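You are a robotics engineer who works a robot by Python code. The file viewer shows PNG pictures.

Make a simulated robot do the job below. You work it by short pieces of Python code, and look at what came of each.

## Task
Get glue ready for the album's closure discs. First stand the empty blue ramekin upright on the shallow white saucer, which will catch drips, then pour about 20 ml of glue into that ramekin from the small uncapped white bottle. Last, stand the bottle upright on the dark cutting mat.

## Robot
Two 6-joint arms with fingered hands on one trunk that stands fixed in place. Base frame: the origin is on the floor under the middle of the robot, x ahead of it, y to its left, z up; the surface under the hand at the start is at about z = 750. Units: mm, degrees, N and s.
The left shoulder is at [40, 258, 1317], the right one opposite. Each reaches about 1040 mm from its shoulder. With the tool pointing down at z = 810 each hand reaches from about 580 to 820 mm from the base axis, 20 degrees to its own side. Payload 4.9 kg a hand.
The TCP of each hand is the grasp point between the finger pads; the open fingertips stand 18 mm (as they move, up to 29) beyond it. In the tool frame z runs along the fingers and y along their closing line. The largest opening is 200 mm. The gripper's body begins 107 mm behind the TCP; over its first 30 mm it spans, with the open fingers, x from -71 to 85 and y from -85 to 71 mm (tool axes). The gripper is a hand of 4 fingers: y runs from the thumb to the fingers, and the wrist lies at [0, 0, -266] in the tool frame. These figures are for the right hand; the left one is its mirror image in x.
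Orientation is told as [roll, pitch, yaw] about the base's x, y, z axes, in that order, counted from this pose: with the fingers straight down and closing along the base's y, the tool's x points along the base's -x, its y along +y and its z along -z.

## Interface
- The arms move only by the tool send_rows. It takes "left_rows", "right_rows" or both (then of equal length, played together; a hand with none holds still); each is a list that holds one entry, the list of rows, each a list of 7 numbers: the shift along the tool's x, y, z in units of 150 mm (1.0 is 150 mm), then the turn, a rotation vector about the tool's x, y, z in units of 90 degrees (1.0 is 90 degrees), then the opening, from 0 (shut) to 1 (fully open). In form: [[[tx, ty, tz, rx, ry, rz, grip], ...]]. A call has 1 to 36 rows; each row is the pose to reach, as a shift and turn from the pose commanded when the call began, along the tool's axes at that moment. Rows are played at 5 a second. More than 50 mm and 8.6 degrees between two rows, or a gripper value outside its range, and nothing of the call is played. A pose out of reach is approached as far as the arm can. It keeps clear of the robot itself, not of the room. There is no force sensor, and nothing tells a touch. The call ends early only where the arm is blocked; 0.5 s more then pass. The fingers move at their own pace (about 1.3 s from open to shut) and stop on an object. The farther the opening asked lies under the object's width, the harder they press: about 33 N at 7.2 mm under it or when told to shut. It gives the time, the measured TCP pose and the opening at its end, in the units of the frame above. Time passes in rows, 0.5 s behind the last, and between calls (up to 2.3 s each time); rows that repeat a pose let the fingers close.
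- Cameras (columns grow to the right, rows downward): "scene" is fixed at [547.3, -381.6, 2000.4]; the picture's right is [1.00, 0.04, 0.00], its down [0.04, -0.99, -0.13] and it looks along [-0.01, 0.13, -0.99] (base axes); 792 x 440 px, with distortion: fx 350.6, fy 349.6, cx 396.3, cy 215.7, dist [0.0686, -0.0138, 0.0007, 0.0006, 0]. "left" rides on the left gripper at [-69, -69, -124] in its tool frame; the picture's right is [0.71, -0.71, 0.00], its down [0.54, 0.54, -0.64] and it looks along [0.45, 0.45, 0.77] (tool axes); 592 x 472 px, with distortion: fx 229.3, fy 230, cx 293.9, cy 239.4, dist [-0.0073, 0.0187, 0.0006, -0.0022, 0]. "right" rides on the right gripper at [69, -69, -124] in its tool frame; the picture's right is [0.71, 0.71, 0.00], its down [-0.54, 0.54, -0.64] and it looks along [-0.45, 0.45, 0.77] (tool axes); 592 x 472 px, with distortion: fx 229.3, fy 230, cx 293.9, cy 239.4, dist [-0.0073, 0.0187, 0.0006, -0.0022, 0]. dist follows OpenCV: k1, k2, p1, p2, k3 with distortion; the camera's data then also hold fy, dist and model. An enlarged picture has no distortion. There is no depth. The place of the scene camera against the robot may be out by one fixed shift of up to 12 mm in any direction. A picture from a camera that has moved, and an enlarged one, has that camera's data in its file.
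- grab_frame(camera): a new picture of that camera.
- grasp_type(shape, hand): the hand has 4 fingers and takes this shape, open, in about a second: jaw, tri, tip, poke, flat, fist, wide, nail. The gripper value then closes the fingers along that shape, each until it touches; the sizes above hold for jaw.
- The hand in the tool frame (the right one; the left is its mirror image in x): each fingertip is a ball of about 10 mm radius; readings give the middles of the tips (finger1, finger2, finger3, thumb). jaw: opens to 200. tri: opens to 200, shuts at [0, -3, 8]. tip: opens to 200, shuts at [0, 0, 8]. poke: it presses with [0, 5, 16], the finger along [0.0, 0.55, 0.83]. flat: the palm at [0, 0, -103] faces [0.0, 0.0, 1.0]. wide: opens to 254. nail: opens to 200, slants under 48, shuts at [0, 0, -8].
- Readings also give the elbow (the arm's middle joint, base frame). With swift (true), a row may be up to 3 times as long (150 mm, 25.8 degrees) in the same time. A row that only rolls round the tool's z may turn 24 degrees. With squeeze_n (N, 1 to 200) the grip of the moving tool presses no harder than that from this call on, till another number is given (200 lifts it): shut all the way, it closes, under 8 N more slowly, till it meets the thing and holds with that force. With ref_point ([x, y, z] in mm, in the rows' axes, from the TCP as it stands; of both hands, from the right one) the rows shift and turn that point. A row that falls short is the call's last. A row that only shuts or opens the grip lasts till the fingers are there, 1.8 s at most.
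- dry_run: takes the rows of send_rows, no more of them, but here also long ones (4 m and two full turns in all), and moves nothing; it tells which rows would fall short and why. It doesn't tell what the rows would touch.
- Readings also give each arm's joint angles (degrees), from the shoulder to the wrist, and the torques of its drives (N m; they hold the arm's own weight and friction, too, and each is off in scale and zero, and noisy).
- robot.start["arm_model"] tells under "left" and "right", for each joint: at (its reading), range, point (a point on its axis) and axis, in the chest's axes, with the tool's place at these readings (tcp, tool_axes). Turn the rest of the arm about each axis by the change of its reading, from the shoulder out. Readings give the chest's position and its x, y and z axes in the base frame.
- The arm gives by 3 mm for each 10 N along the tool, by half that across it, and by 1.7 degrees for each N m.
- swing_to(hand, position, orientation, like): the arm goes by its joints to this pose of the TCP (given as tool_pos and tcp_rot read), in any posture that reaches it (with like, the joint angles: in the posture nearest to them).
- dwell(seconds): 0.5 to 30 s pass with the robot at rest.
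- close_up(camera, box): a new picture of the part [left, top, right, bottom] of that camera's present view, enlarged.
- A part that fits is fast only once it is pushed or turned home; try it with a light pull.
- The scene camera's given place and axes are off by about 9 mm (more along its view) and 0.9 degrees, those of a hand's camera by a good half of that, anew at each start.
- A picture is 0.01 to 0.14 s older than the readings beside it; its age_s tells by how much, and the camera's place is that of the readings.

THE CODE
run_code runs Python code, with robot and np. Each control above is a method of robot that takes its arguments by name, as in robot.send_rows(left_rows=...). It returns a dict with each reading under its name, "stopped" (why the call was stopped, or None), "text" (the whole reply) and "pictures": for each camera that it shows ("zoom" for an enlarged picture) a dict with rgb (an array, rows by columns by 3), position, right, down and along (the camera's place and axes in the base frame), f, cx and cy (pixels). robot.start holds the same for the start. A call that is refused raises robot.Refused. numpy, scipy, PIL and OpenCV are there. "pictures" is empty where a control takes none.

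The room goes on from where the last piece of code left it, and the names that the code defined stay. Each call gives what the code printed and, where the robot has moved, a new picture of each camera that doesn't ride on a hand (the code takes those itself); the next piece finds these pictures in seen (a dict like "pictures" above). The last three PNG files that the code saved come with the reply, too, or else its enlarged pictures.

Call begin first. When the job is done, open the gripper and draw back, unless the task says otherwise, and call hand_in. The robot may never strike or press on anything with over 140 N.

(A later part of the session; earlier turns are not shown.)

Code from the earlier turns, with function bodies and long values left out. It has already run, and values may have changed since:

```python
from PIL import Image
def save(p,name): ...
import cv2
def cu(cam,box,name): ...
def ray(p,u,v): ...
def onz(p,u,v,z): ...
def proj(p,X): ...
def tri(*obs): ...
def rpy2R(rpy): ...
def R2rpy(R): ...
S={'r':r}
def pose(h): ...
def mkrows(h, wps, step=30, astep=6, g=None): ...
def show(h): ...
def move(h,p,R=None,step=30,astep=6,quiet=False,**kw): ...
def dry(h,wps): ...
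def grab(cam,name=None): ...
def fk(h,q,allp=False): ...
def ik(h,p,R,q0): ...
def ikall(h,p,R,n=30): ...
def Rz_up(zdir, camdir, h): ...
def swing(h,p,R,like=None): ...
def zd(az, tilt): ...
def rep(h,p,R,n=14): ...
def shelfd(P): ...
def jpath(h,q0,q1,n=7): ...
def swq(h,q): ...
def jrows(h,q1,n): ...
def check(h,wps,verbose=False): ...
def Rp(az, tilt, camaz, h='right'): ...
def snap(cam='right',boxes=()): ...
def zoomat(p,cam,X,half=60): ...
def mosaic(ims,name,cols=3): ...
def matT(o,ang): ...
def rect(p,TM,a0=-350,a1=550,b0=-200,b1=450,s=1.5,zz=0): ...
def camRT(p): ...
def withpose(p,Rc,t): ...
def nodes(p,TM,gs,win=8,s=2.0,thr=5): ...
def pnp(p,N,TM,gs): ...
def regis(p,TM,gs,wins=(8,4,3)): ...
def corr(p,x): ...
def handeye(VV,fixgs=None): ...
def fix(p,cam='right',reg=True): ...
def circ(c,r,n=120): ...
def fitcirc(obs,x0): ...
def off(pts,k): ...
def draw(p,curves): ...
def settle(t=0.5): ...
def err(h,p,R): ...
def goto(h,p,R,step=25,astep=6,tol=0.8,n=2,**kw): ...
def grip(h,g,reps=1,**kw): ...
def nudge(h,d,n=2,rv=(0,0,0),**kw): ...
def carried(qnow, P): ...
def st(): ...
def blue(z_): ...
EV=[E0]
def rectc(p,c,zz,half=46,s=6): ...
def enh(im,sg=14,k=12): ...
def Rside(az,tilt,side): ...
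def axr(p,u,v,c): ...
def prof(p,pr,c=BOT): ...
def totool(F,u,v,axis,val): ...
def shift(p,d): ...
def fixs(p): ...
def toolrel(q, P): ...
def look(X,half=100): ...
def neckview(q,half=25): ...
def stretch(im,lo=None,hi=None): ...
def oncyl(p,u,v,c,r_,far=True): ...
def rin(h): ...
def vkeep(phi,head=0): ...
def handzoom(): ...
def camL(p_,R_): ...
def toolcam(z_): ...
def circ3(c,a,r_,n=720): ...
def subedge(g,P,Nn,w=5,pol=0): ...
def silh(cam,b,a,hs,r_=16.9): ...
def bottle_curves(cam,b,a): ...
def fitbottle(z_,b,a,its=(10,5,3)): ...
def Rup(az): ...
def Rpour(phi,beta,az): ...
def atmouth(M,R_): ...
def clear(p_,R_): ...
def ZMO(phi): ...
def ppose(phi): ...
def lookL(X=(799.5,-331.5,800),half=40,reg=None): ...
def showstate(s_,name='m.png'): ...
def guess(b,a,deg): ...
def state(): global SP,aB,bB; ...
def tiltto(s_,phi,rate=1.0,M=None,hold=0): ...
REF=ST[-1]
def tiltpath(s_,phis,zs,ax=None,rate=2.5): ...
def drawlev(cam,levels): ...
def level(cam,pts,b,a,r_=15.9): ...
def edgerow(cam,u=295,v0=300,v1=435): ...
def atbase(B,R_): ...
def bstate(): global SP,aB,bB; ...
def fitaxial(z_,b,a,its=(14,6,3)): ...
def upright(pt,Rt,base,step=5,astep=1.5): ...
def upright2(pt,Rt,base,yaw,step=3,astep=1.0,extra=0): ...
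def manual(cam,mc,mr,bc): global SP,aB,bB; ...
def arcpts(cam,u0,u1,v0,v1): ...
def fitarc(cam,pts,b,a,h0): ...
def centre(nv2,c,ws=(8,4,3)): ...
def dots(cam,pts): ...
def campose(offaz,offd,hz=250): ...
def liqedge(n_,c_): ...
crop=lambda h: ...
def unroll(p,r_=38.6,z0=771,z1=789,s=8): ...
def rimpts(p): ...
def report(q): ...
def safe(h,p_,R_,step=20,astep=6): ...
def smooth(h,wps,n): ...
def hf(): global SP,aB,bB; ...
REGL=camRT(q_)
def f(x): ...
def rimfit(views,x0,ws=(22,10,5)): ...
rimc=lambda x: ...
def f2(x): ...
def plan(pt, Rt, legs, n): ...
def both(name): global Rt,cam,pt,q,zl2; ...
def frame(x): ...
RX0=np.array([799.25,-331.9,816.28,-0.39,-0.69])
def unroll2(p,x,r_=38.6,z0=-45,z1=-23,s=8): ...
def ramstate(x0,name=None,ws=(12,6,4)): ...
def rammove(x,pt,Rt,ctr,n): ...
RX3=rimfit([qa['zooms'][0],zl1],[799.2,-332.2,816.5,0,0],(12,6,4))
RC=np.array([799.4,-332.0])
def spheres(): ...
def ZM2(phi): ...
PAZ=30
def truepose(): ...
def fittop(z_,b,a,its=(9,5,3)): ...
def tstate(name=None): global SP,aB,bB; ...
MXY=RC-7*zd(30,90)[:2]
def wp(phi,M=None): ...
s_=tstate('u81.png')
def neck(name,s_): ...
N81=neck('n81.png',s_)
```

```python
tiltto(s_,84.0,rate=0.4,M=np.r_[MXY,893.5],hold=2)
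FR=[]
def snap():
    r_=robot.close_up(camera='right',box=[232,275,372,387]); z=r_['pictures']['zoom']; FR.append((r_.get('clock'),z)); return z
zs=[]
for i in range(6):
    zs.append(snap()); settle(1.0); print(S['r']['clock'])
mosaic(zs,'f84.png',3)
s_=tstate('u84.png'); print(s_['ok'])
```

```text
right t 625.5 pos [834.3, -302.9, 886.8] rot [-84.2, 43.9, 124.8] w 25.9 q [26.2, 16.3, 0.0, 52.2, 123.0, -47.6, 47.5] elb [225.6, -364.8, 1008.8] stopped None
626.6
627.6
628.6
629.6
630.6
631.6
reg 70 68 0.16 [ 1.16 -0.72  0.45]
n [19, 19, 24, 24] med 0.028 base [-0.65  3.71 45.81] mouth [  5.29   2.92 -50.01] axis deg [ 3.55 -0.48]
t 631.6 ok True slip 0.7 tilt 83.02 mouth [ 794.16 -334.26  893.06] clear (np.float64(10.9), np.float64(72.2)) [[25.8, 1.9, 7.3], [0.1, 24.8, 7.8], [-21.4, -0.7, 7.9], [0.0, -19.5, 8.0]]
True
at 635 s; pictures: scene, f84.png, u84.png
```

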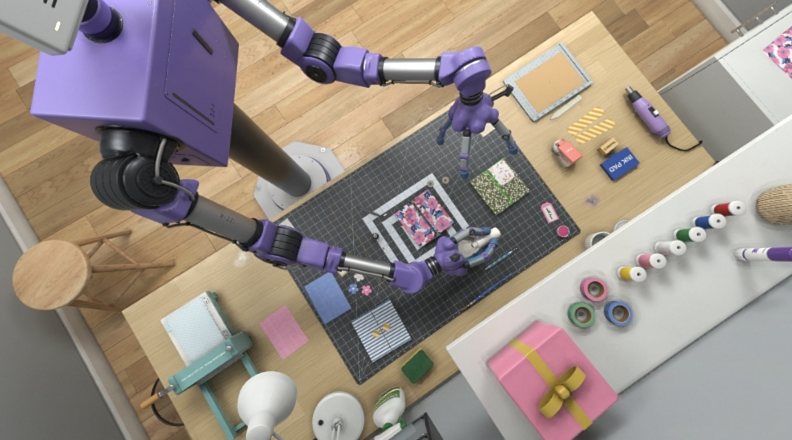

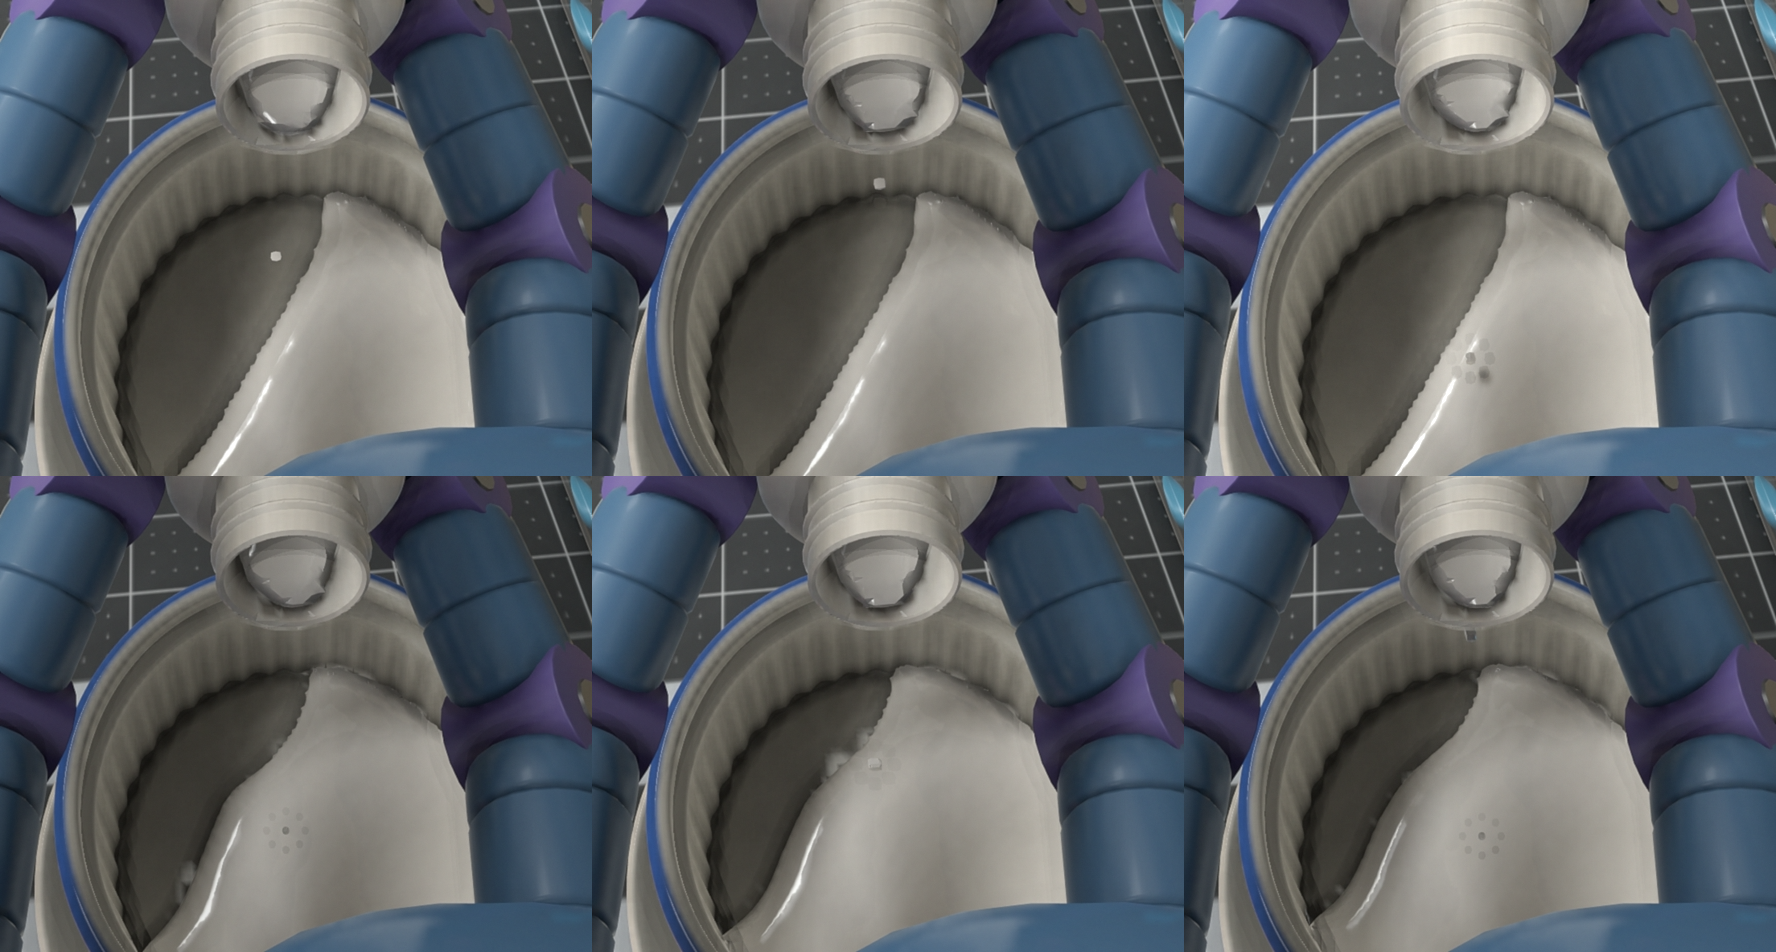

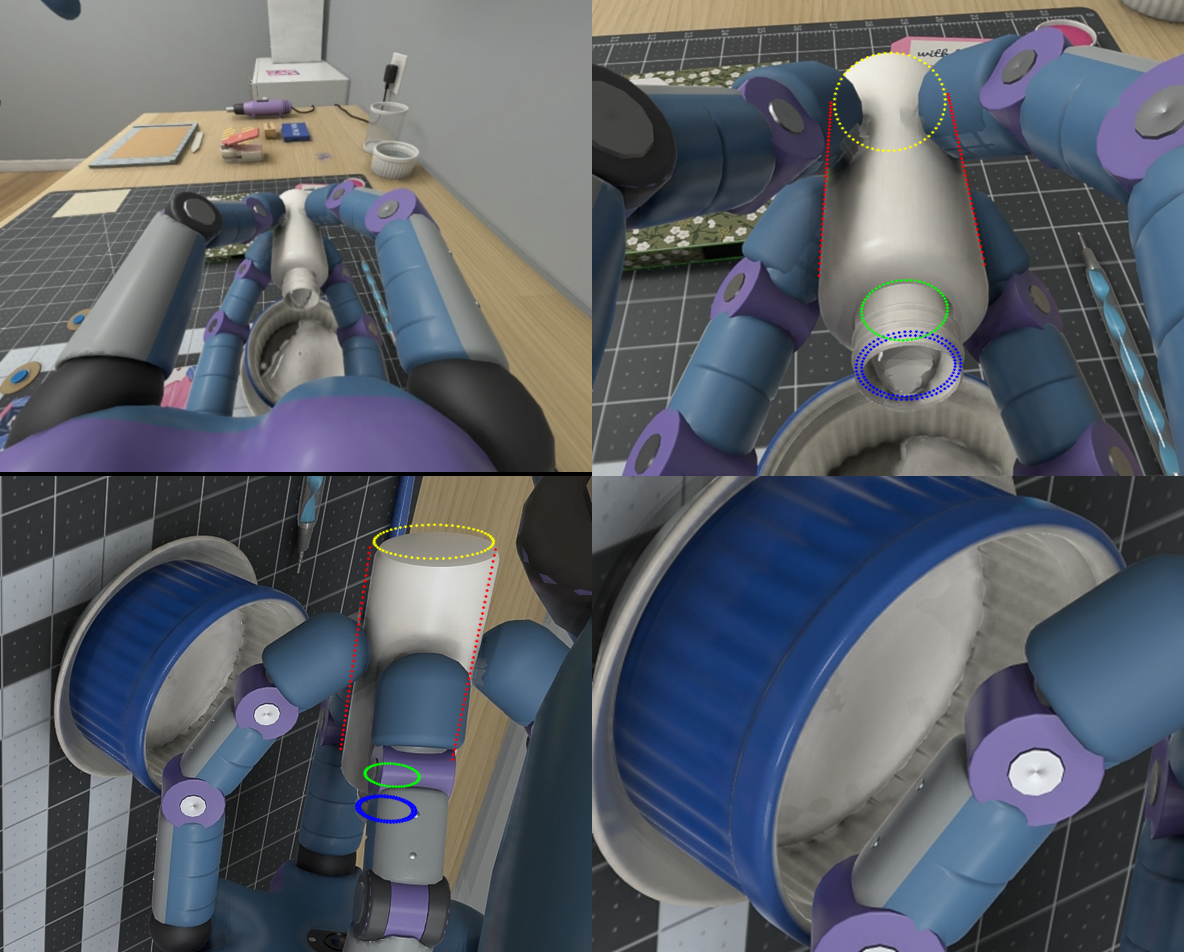

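```python
bB=np.array([0.03,3.28,44.52]); aB=np.array([5.02,3.11,-51.35])-bB; aB/=np.linalg.norm(aB); SP=spheres()
s84=dict(s_); s84['b']=s_['pt']+s_['Rt']@bB; s84['a']=s_['Rt']@aB; s84['phi']=np.degrees(np.arccos(s84['a'][2])); print(s84['phi'], s84['b']+96*s84['a'])
z0=snap()
tiltto(s84,77.0,rate=1.0,M=np.r_[MXY,896.5],hold=2)
zs=[z0,snap()]
for i in range(4):
    settle(1.5); zs.append(snap()); print(S['r']['clock'])
mosaic(zs,'f77.png',3)
```

```text
83.68145308947983 [ 792.96 -334.9   892.83]
right t 639.6 pos [833.9, -305.3, 886.4] rot [-75.4, 43.0, 130.6] w 25.9 q [25.5, 17.0, 0.0, 57.2, 108.3, -46.1, 61.2] elb [221.0, -367.5, 1010.5] stopped None
641.1
642.6
644.1
645.6
at 646 s; pictures: scene, f77.png
```

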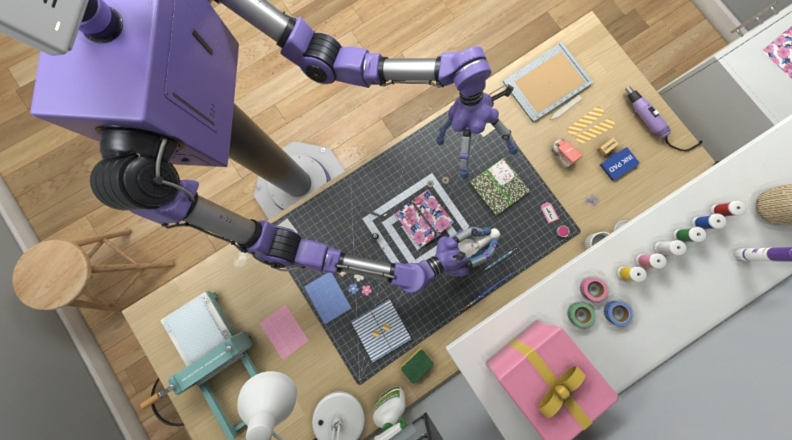

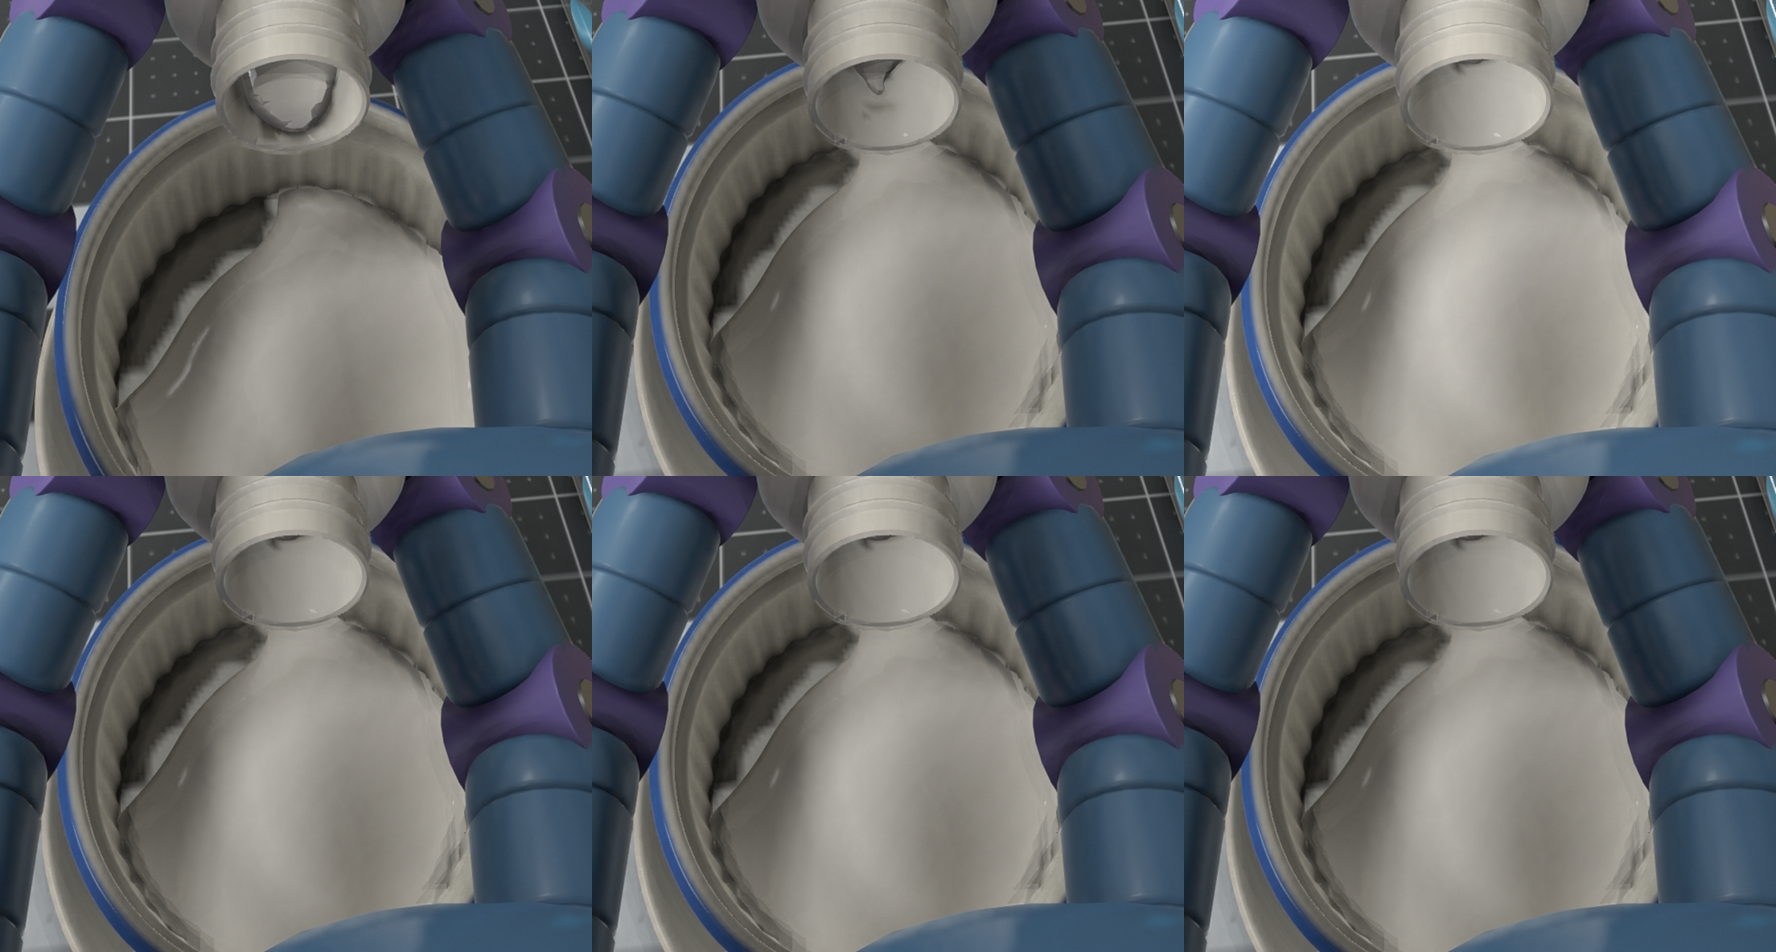

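```python
def cur():
    q,pt,Rt=truepose(); bw,aw=pt+Rt@bB,Rt@aB; ph=np.degrees(np.arccos(aw[2])); 
    p_,R_=pose('right'); ph2=np.degrees(np.arccos((R_@aB)[2]))
    print('t',S['r']['clock'],'tilt cam %.2f enc %.2f'%(ph,ph2),'mouth',bw+96*aw,'clear',clear(pt,Rt))
    return dict(r=q,pt=pt,Rt=Rt,b=bw,a=aw,phi=ph,enc=ph2)
def neckpic(): return robot.close_up(camera='right',box=[262,262,342,326])['pictures']['zoom']
print('enc tilt at N81', np.degrees(np.arccos((rpy2R([-80.8,43.5,127.1])@aB)[2])), 'at pour',np.degrees(np.arccos((rpy2R([-84.2,43.9,124.8])@aB)[2])))
s_=cur()
tiltto(s_,81.2,rate=0.5,M=np.r_[MXY,893.5],hold=2); settle(2.0)
a1=neckpic(); settle(4.0); a2=neckpic(); s_=cur()
mosaic([N81[0],a1,a2],'n81b.png',3)
```

```text
enc tilt at N81 81.2070130141414 at pour 83.68297816583477
reg 84 82 0.17 [ 0.69 -1.46  0.06]
t 645.6 tilt cam 77.35 enc 77.24 mouth [ 793.65 -336.21  896.9 ] clear (np.float64(15.5), np.float64(79.4))
right t 647.7 pos [831.6, -303.4, 884.9] rot [-80.5, 43.3, 127.3] w 25.9 q [25.8, 16.6, 0.0, 54.2, 116.9, -46.7, 53.1] elb [225.9, -366.3, 1007.3] stopped None
reg 68 67 0.13 [ 0.61 -0.3  -0.06]
t 653.7 tilt cam 81.00 enc 80.97 mouth [ 792.8  -335.05  892.87] clear (np.float64(10.9), np.float64(74.8))
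at 654 s; pictures: scene, n81b.png
```

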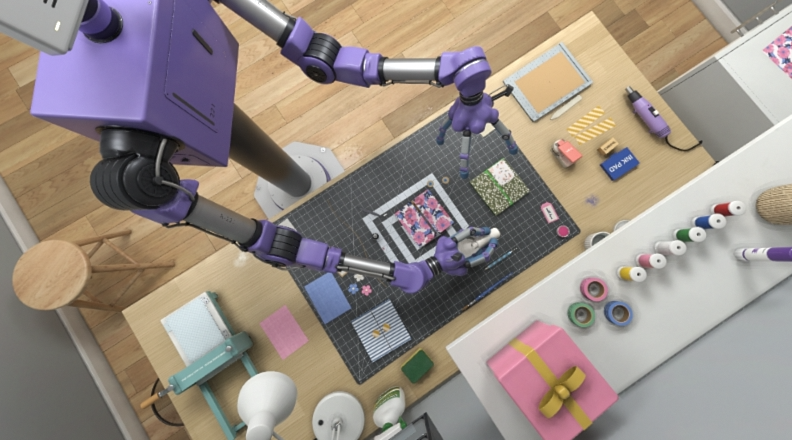

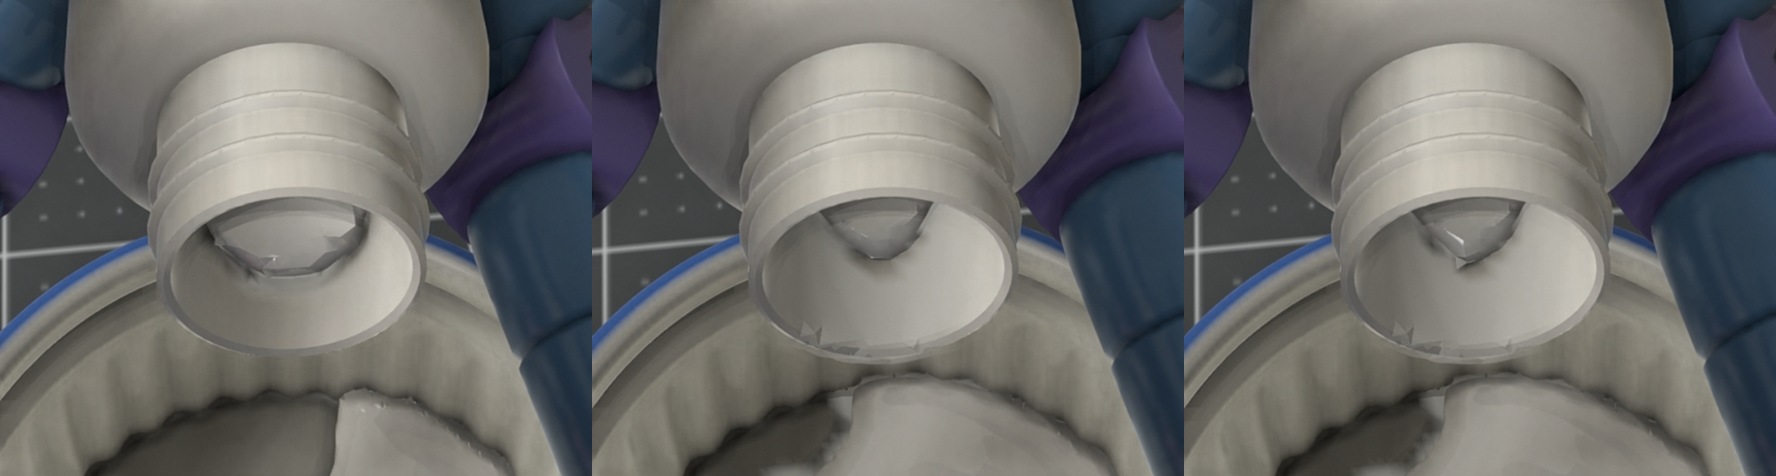

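```python
NK=[(81.0,a2)]
for tg in (81.6,82.1,82.6):
    tiltto(s_,tg,rate=0.3,M=s_['b']+96*s_['a'],hold=2); settle(2.5); z_=neckpic(); s_=cur(); NK.append((s_['phi'],z_))
mosaic([N81[0]]+[z[1] for z in NK],'n81c.png',3)
```

```text
right t 654.8 pos [833.7, -303.5, 886.6] rot [-81.1, 43.6, 126.9] w 25.9 q [25.9, 16.5, 0.0, 54.0, 117.7, -46.7, 52.1] elb [227.8, -363.1, 1011.3] stopped None
reg 70 69 0.13 [ 0.13 -0.88  0.25]
t 657.3 tilt cam 81.41 enc 81.43 mouth [ 793.2  -334.62  893.64] clear (np.float64(11.8), np.float64(75.7))
right t 658.5 pos [834.4, -304.3, 887.1] rot [-82.6, 43.8, 125.7] w 25.9 q [26.3, 16.4, 0.0, 52.7, 120.4, -47.3, 49.6] elb [228.0, -363.3, 1010.1] stopped None
reg 66 66 0.11 [ 1.34 -1.02  1.13]
t 661.0 tilt cam 82.52 enc 82.53 mouth [ 794.32 -335.43  893.12] clear (np.float64(11.2), np.float64(74.5))
right t 661.7 pos [835.0, -303.6, 885.8] rot [-82.6, 43.8, 125.7] w 25.9 q [26.4, 16.4, 0.0, 52.4, 120.7, -47.3, 49.4] elb [227.1, -364.6, 1010.3] stopped None
reg 68 67 0.13 [ 1.64 -0.92 -0.1 ]
t 664.2 tilt cam 82.53 enc 82.53 mouth [ 794.27 -335.45  891.99] clear (np.float64(10.0), np.float64(73.4))
at 664 s; pictures: scene, n81c.png
```

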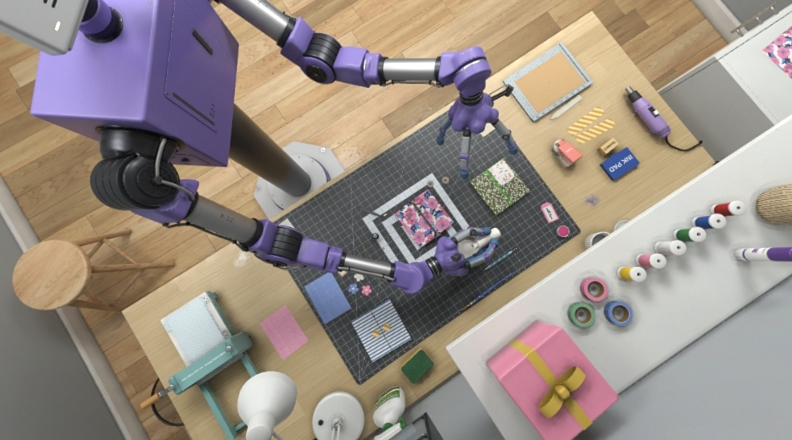

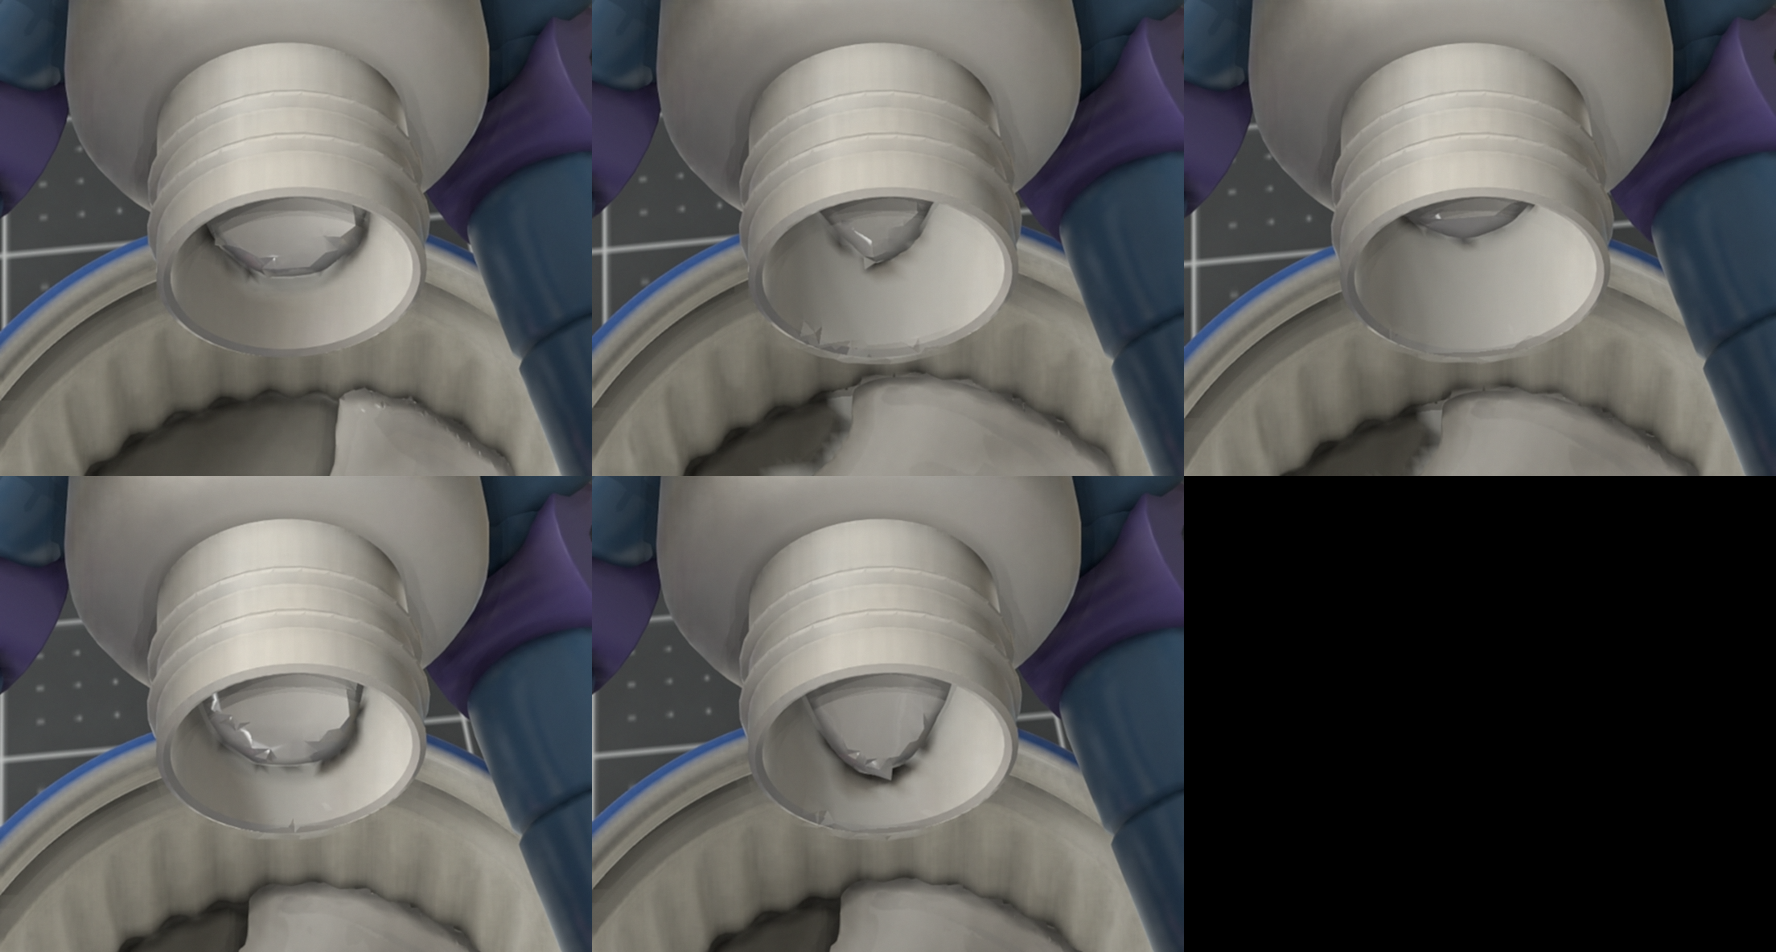

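```python
tiltto(s_,70.0,rate=1.2,M=np.r_[MXY,905],hold=2); settle(3.0)
s_=cur()
pr1=look(np.r_[RC,790],70)
pl1=lookL(np.r_[RC,795],26,REGL); zl1=withpose(pl1['zooms'][0],*REGL)
mosaic([pr1['zooms'][0],zl1],'pud1.png',2)
print(type(EV),len(EV),type(REF), RX0, RX3)
```

```text
right t 666.9 pos [830.0, -305.9, 889.5] rot [-65.6, 41.5, 137.2] w 25.9 q [25.1, 17.6, 0.0, 63.0, 91.6, -48.2, 78.8] elb [221.0, -371.4, 1005.8] stopped None
reg 98 97 0.13 [ 0.93 -1.65  0.14]
t 669.9 tilt cam 69.92 enc 69.82 mouth [ 792.27 -335.68  906.71] clear (np.float64(26.8), np.float64(90.8))
reg 94 93 0.14 [ 0.97 -1.63  0.17]
<class 'list'> 4 <class 'dict'> [ 799.25 -331.9   816.28   -0.39   -0.69] [ 799.56 -331.77  817.16    0.07    0.22]
at 670 s; pictures: scene, pud1.png
```

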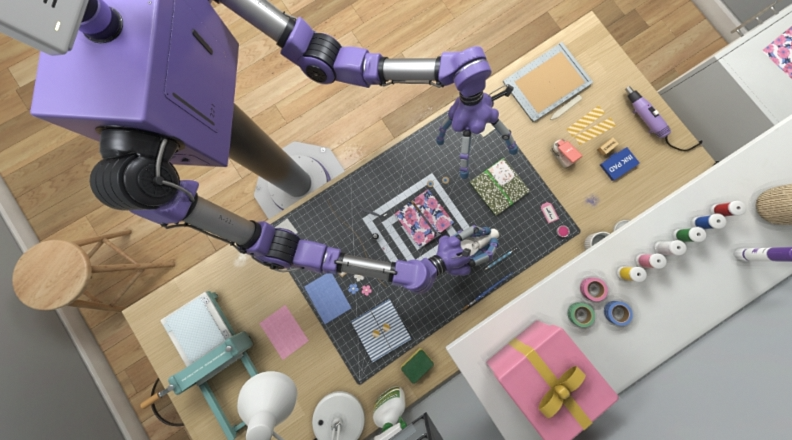

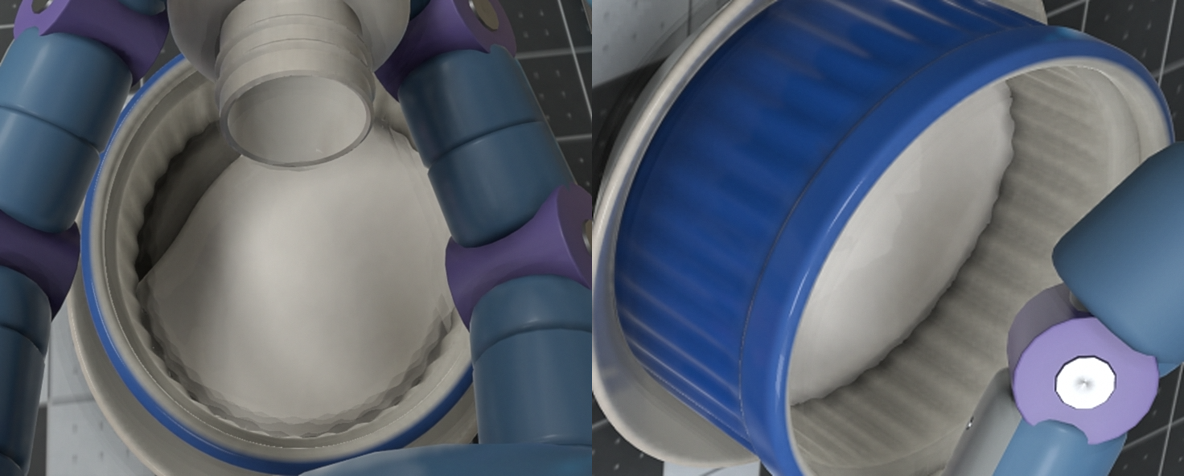

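```python
pl2=lookL(np.r_[RC,803],28,REGL); zl2=withpose(pl2['zooms'][0],*REGL)
old=np.array(Image.open('u62.png').convert('RGB')); H_,W_=zl2['rgb'].shape[:2]; print(old.shape,zl2['rgb'].shape)
zo=dict(zl2); zo['rgb']=np.ascontiguousarray(old[476:476+H_,592:592+W_])
xr=rimfit([zl2],RX3,ws=(10,5)) 
U=[unroll2(zo,RX3),unroll2(zl2,RX3),unroll2(pr1['zooms'][0],RX3)]
print(REF.keys())
Image.fromarray(np.vstack(U)).save('unr1.png')
mosaic([zo,zl2],'cmp1.png',2)
```

```text
(952, 1184, 3) (476, 592, 3)
rim [799.59, -331.28, 817.63, -0.04, 0.39] [56] 0.04
dict_keys(['r', 'l', 'b', 'a', 't', 'pt', 'Rt', 'phi'])
at 670 s; pictures: unr1.png, cmp1.png
```

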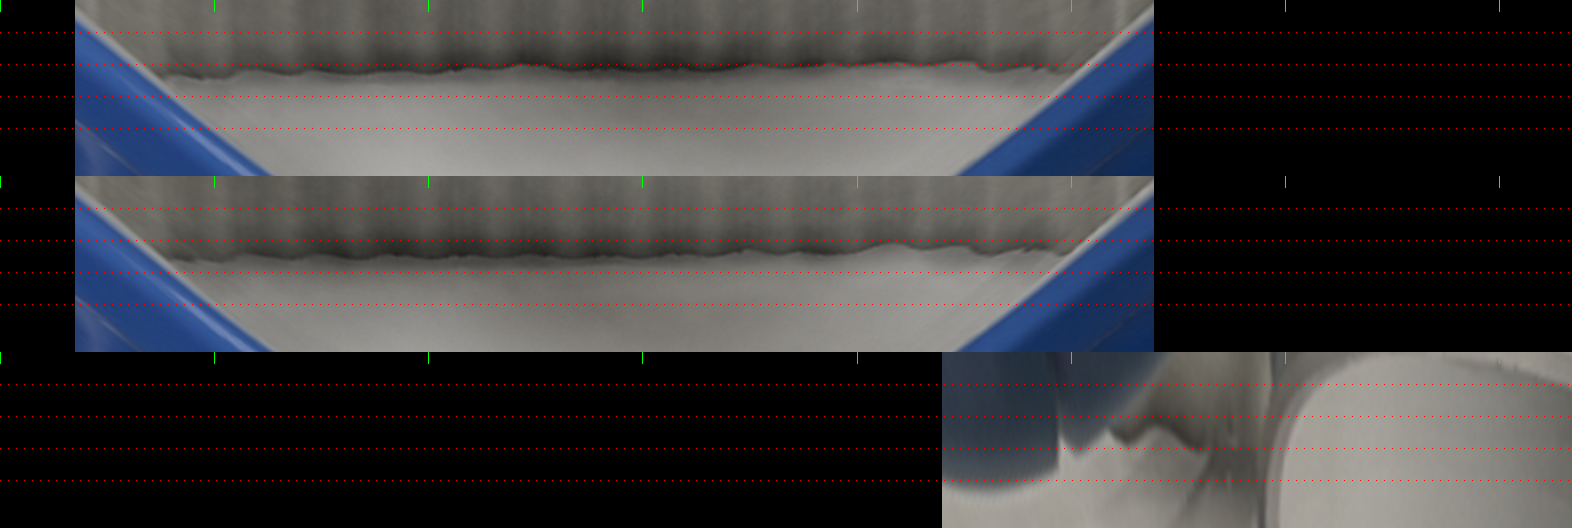

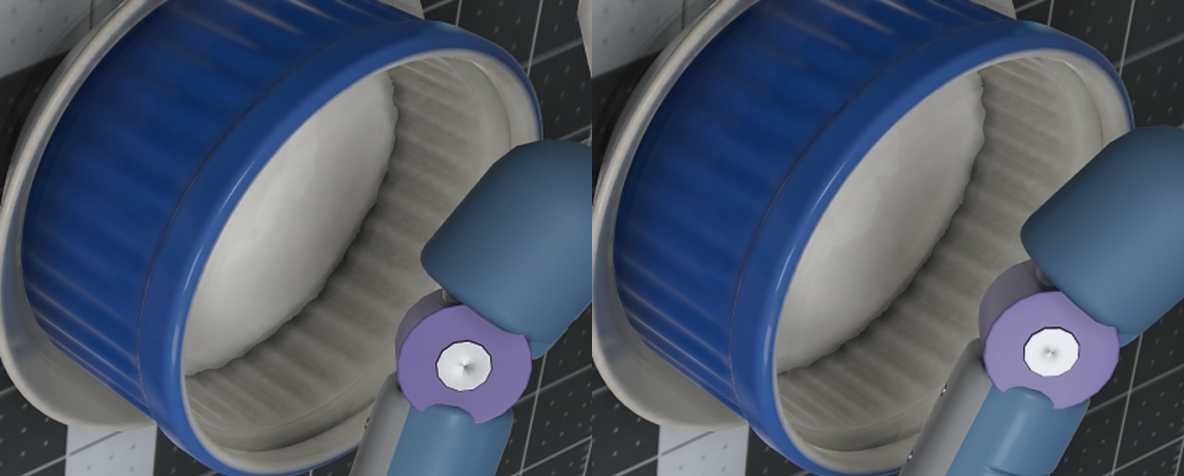

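```python
tiltto(s_,81.0,rate=0.8,M=np.r_[MXY,894.5],hold=2); s_=cur()
assert clear(s_['pt'],s_['Rt'])[0]>8 and np.linalg.norm((s_['b']+96*s_['a'])[:2]-MXY)<4
tiltto(s_,84.8,rate=0.5,M=np.r_[MXY,894.0],hold=1); t0=S['r']['clock']
def enc(): return np.degrees(np.arccos((pose('right')[1]@aB)[2]))
e_=enc(); print('enc',e_)
zs=[]
hold=12.0 if abs(e_-84.8)<0.25 else (16.0 if e_<84.8 else 8.0)
while S['r']['clock']-t0<hold-0.3:
    settle(2.0); zs.append(robot.close_up(camera='right',box=[232,285,372,397])['pictures']['zoom']); print(S['r']['clock'],round(enc(),2))
s_=cur()
tiltto(s_,76.0,rate=1.0,M=np.r_[MXY,898],hold=2); settle(3.0)
zs.append(robot.close_up(camera='right',box=[232,275,372,387])['pictures']['zoom'])
s_=cur()
mosaic(zs,'f85.png',3)
```

```text
right t 673.2 pos [832.9, -303.6, 887.6] rot [-80.5, 43.4, 127.2] w 25.9 q [25.8, 16.7, 0.0, 54.5, 116.5, -46.5, 53.5] elb [225.1, -363.1, 1008.9] stopped None
reg 69 69 0.14 [0.58 0.46 1.11]
t 673.2 tilt cam 80.90 enc 80.98 mouth [ 793.28 -335.61  894.55] clear (np.float64(12.6), np.float64(76.6))
right t 676.9 pos [835.3, -304.4, 889.2] rot [-86.0, 43.7, 123.3] w 25.9 q [26.8, 16.1, 0.0, 50.5, 125.9, -48.3, 45.0] elb [230.6, -362.6, 1011.7] stopped None
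enc 84.97720667781691
678.9 85.05
680.9 85.05
683.0 85.05
685.0 85.05
687.0 85.05
689.0 85.05
reg 69 66 0.16 [-0.05 -0.17  0.51]
t 689.0 tilt cam 85.00 enc 85.05 mouth [ 794.51 -335.27  892.8 ] clear (np.float64(10.6), np.float64(70.0))
right t 693.8 pos [833.0, -303.8, 887.5] rot [-73.7, 42.7, 131.7] w 25.9 q [25.2, 17.1, 0.0, 58.9, 104.4, -46.0, 65.2] elb [219.8, -367.1, 1006.1] stopped None
reg 83 83 0.15 [-0.12 -0.98  0.02]
t 696.8 tilt cam 75.93 enc 75.97 mouth [ 793.4  -335.26  900.05] clear (np.float64(18.8), np.float64(82.7))
at 697 s; pictures: scene, f85.png
```

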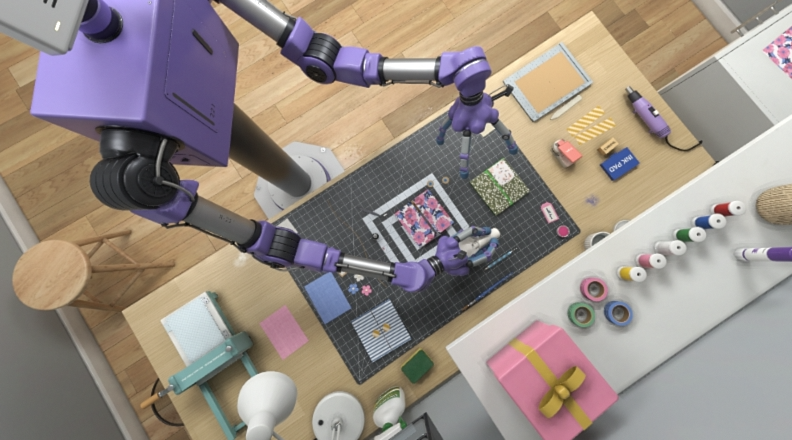

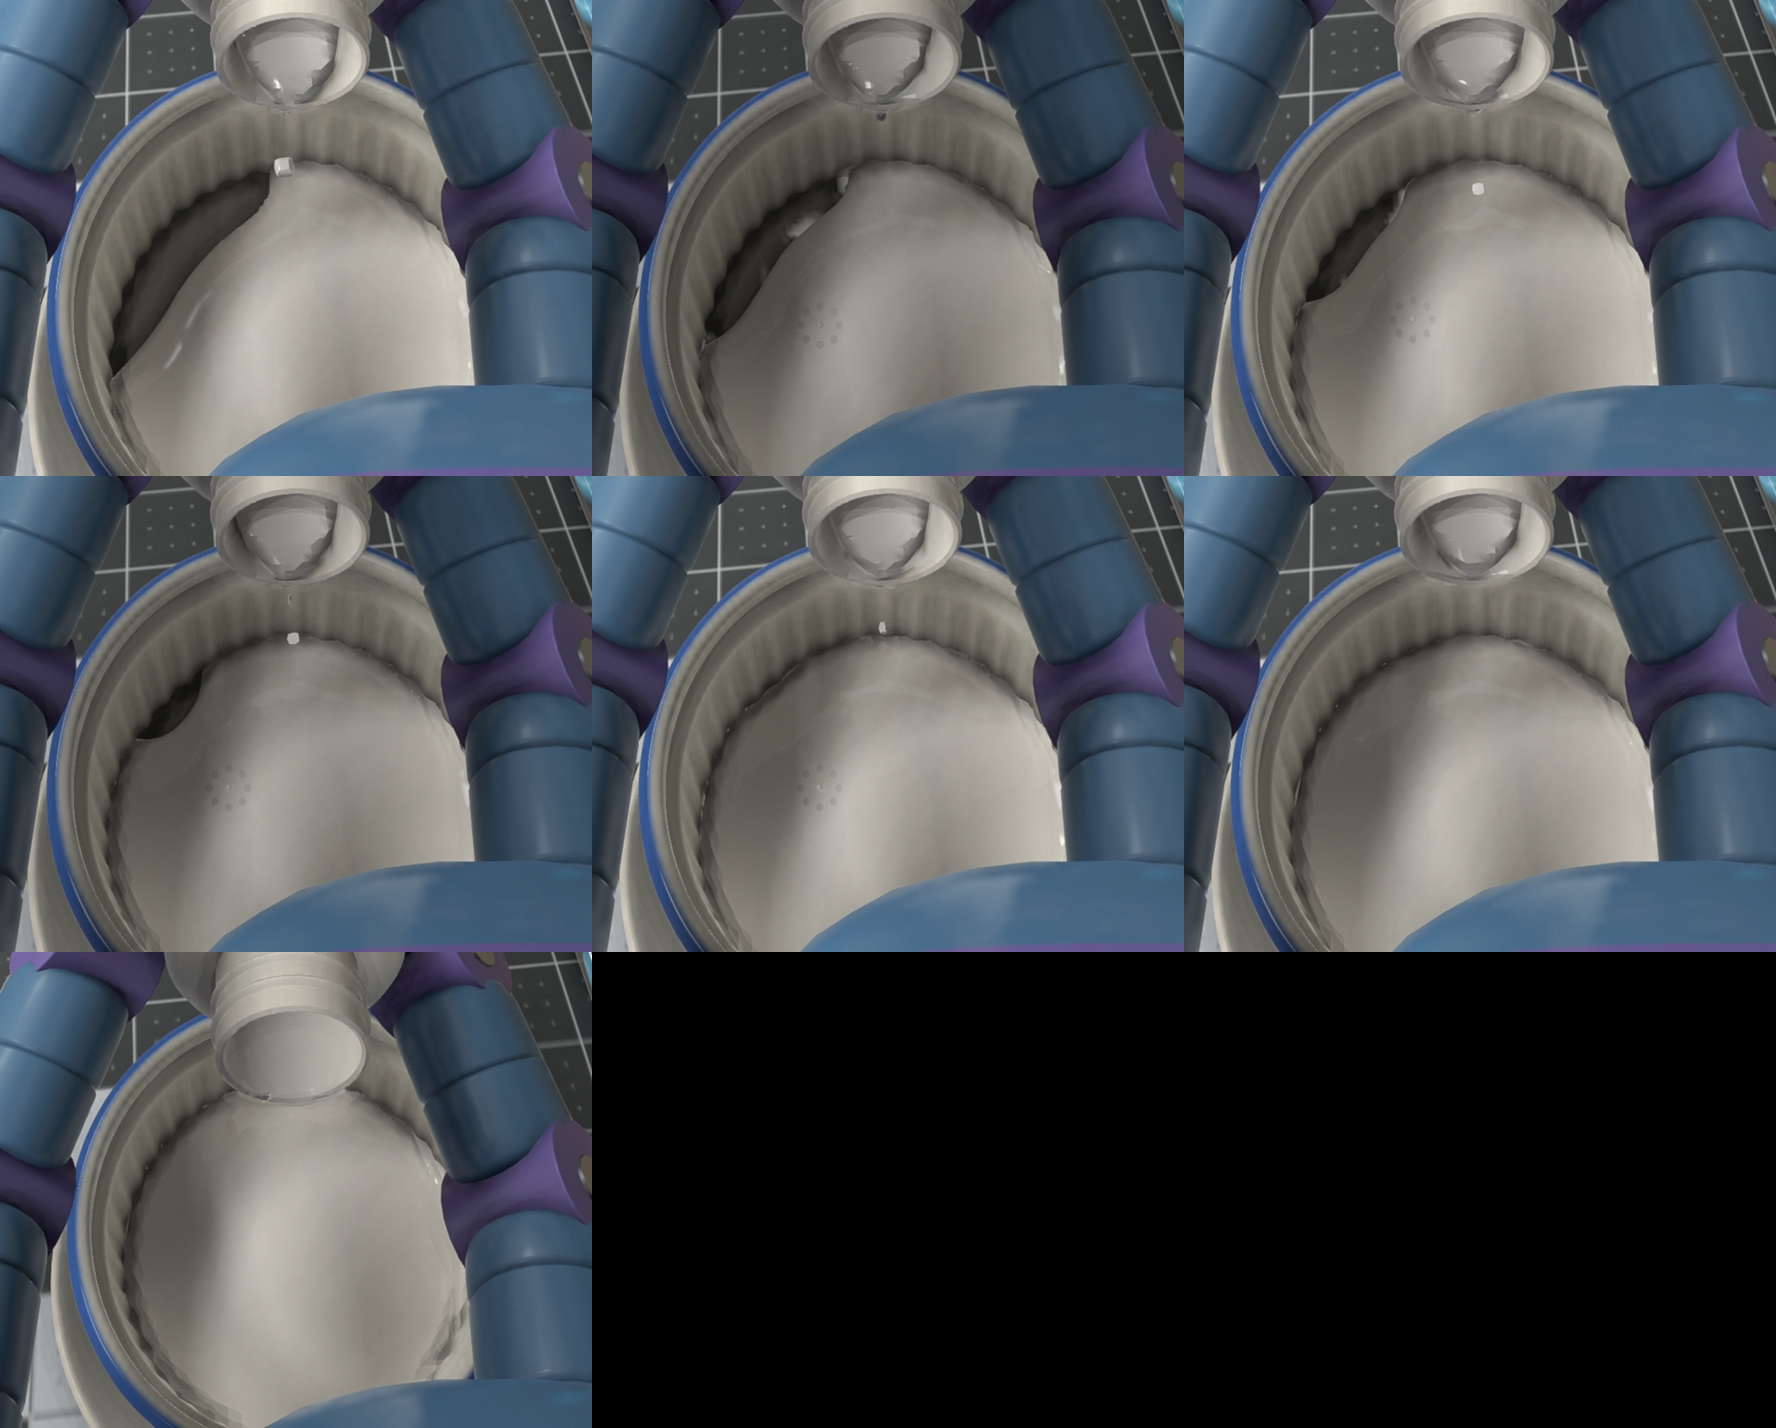

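```python
tiltto(s_,61.0,rate=1.2,M=np.r_[MXY,914],hold=2); settle(5.0)
s_=tstate('u61b.png')
pl3=lookL(np.r_[RC,803],28,REGL); zl3b=withpose(pl3['zooms'][0],*REGL)
print([type(x) for x in REF['l']], [x['f'] for x in REF['l']])
U=[unroll2(x,RX0) for x in REF['l']]+[unroll2(zo,RX3),unroll2(zl2,RX3),unroll2(zl3b,RX3)]
Image.fromarray(np.vstack(U)).save('unr2.png')
```

```text
right t 699.9 pos [828.9, -306.4, 888.7] rot [-54.8, 39.1, 143.9] w 25.9 q [26.4, 17.3, 0.0, 66.4, 77.6, -54.7, 94.5] elb [227.9, -368.1, 1012.1] stopped None
reg 116 113 0.14 [ 1.45 -0.96  1.3 ]
n [35, 22, 24, 24] med 0.005 base [ 0.21  2.79 43.76] mouth [  4.93   3.43 -52.12] axis deg [2.82 0.39]
t 704.9 ok True slip 0.5 tilt 61.84 mouth [ 792.04 -335.14  912.87] clear (np.float64(35.9), np.float64(99.8)) [[25.8, 1.9, 7.3], [0.1, 24.8, 7.8], [-21.4, -0.7, 7.9], [0.0, -19.5, 8.0]]
Traceback (most recent call last):
  File "code123", line 4, in <module>
    print([type(x) for x in REF['l']], [x['f'] for x in REF['l']])
                                        ~^^^^^
TypeError: string indices must be integers, not 'str'
at 705 s; pictures: scene, u61b.png
```

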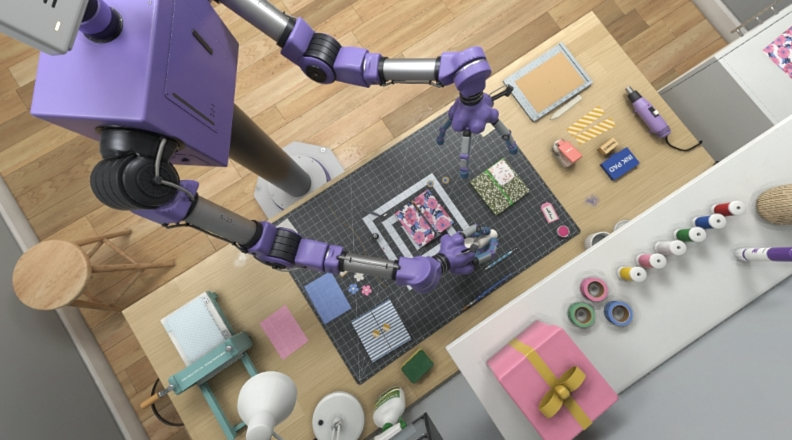

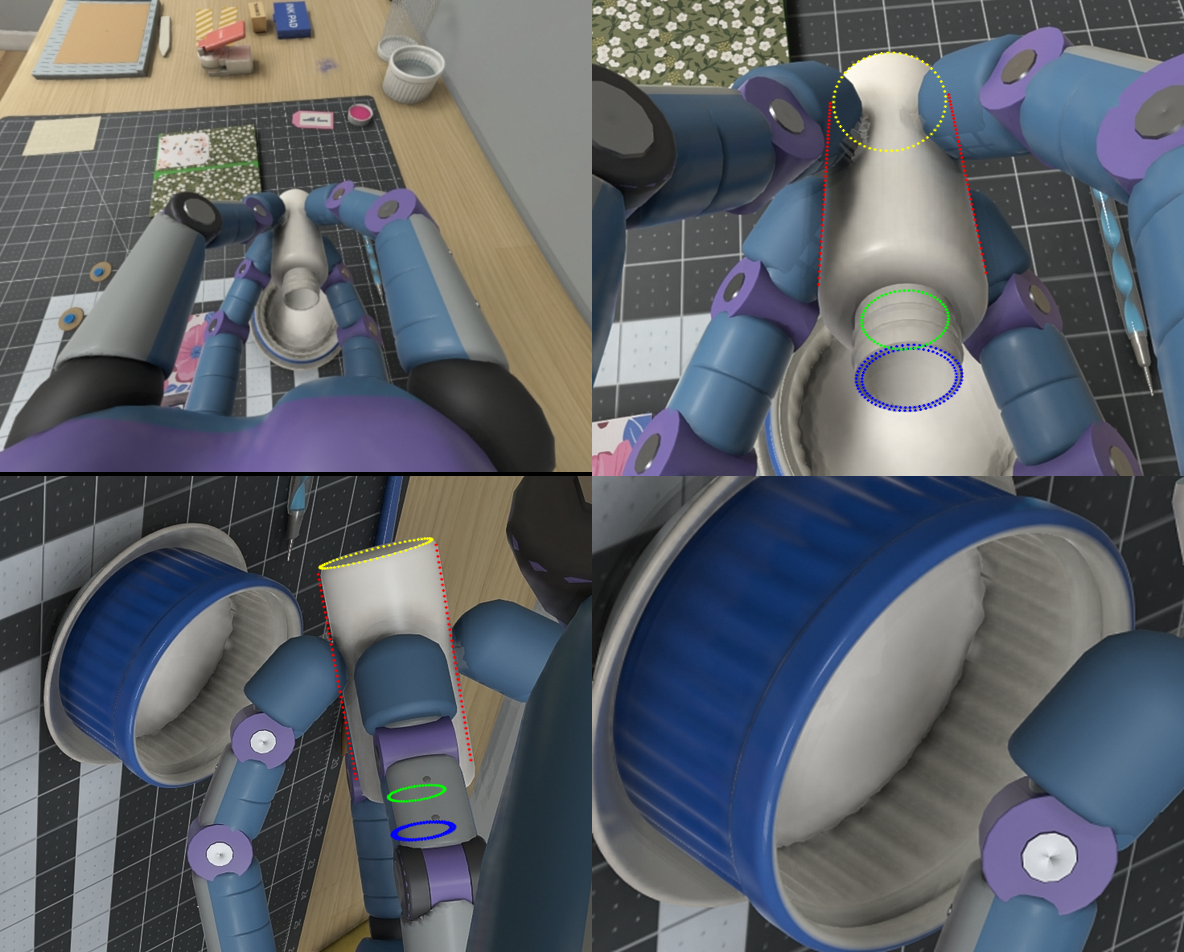

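```python
U=[unroll2(REF['l'],RX0),unroll2(zo,RX3),unroll2(zl2,RX3),unroll2(zl3b,RX3)]
Image.fromarray(np.vstack(U)).save('unr2.png')
for u in U:
    g=cv2.GaussianBlur(u.astype(np.float32)[...,2],(0,0),1.2); cols=range(350,950,10); zz_=[-23-(30+np.argmin(g[30:150,c]))/8 for c in cols]; print(np.median(zz_), np.percentile(zz_,[20,80]))
```

```text
-36.4375 [-37.02 -35.  ]
-31.0 [-31.5  -30.75]
-32.5 [-32.77 -32.  ]
-32.625 [-32.9  -31.73]
at 705 s; pictures: unr2.png
```

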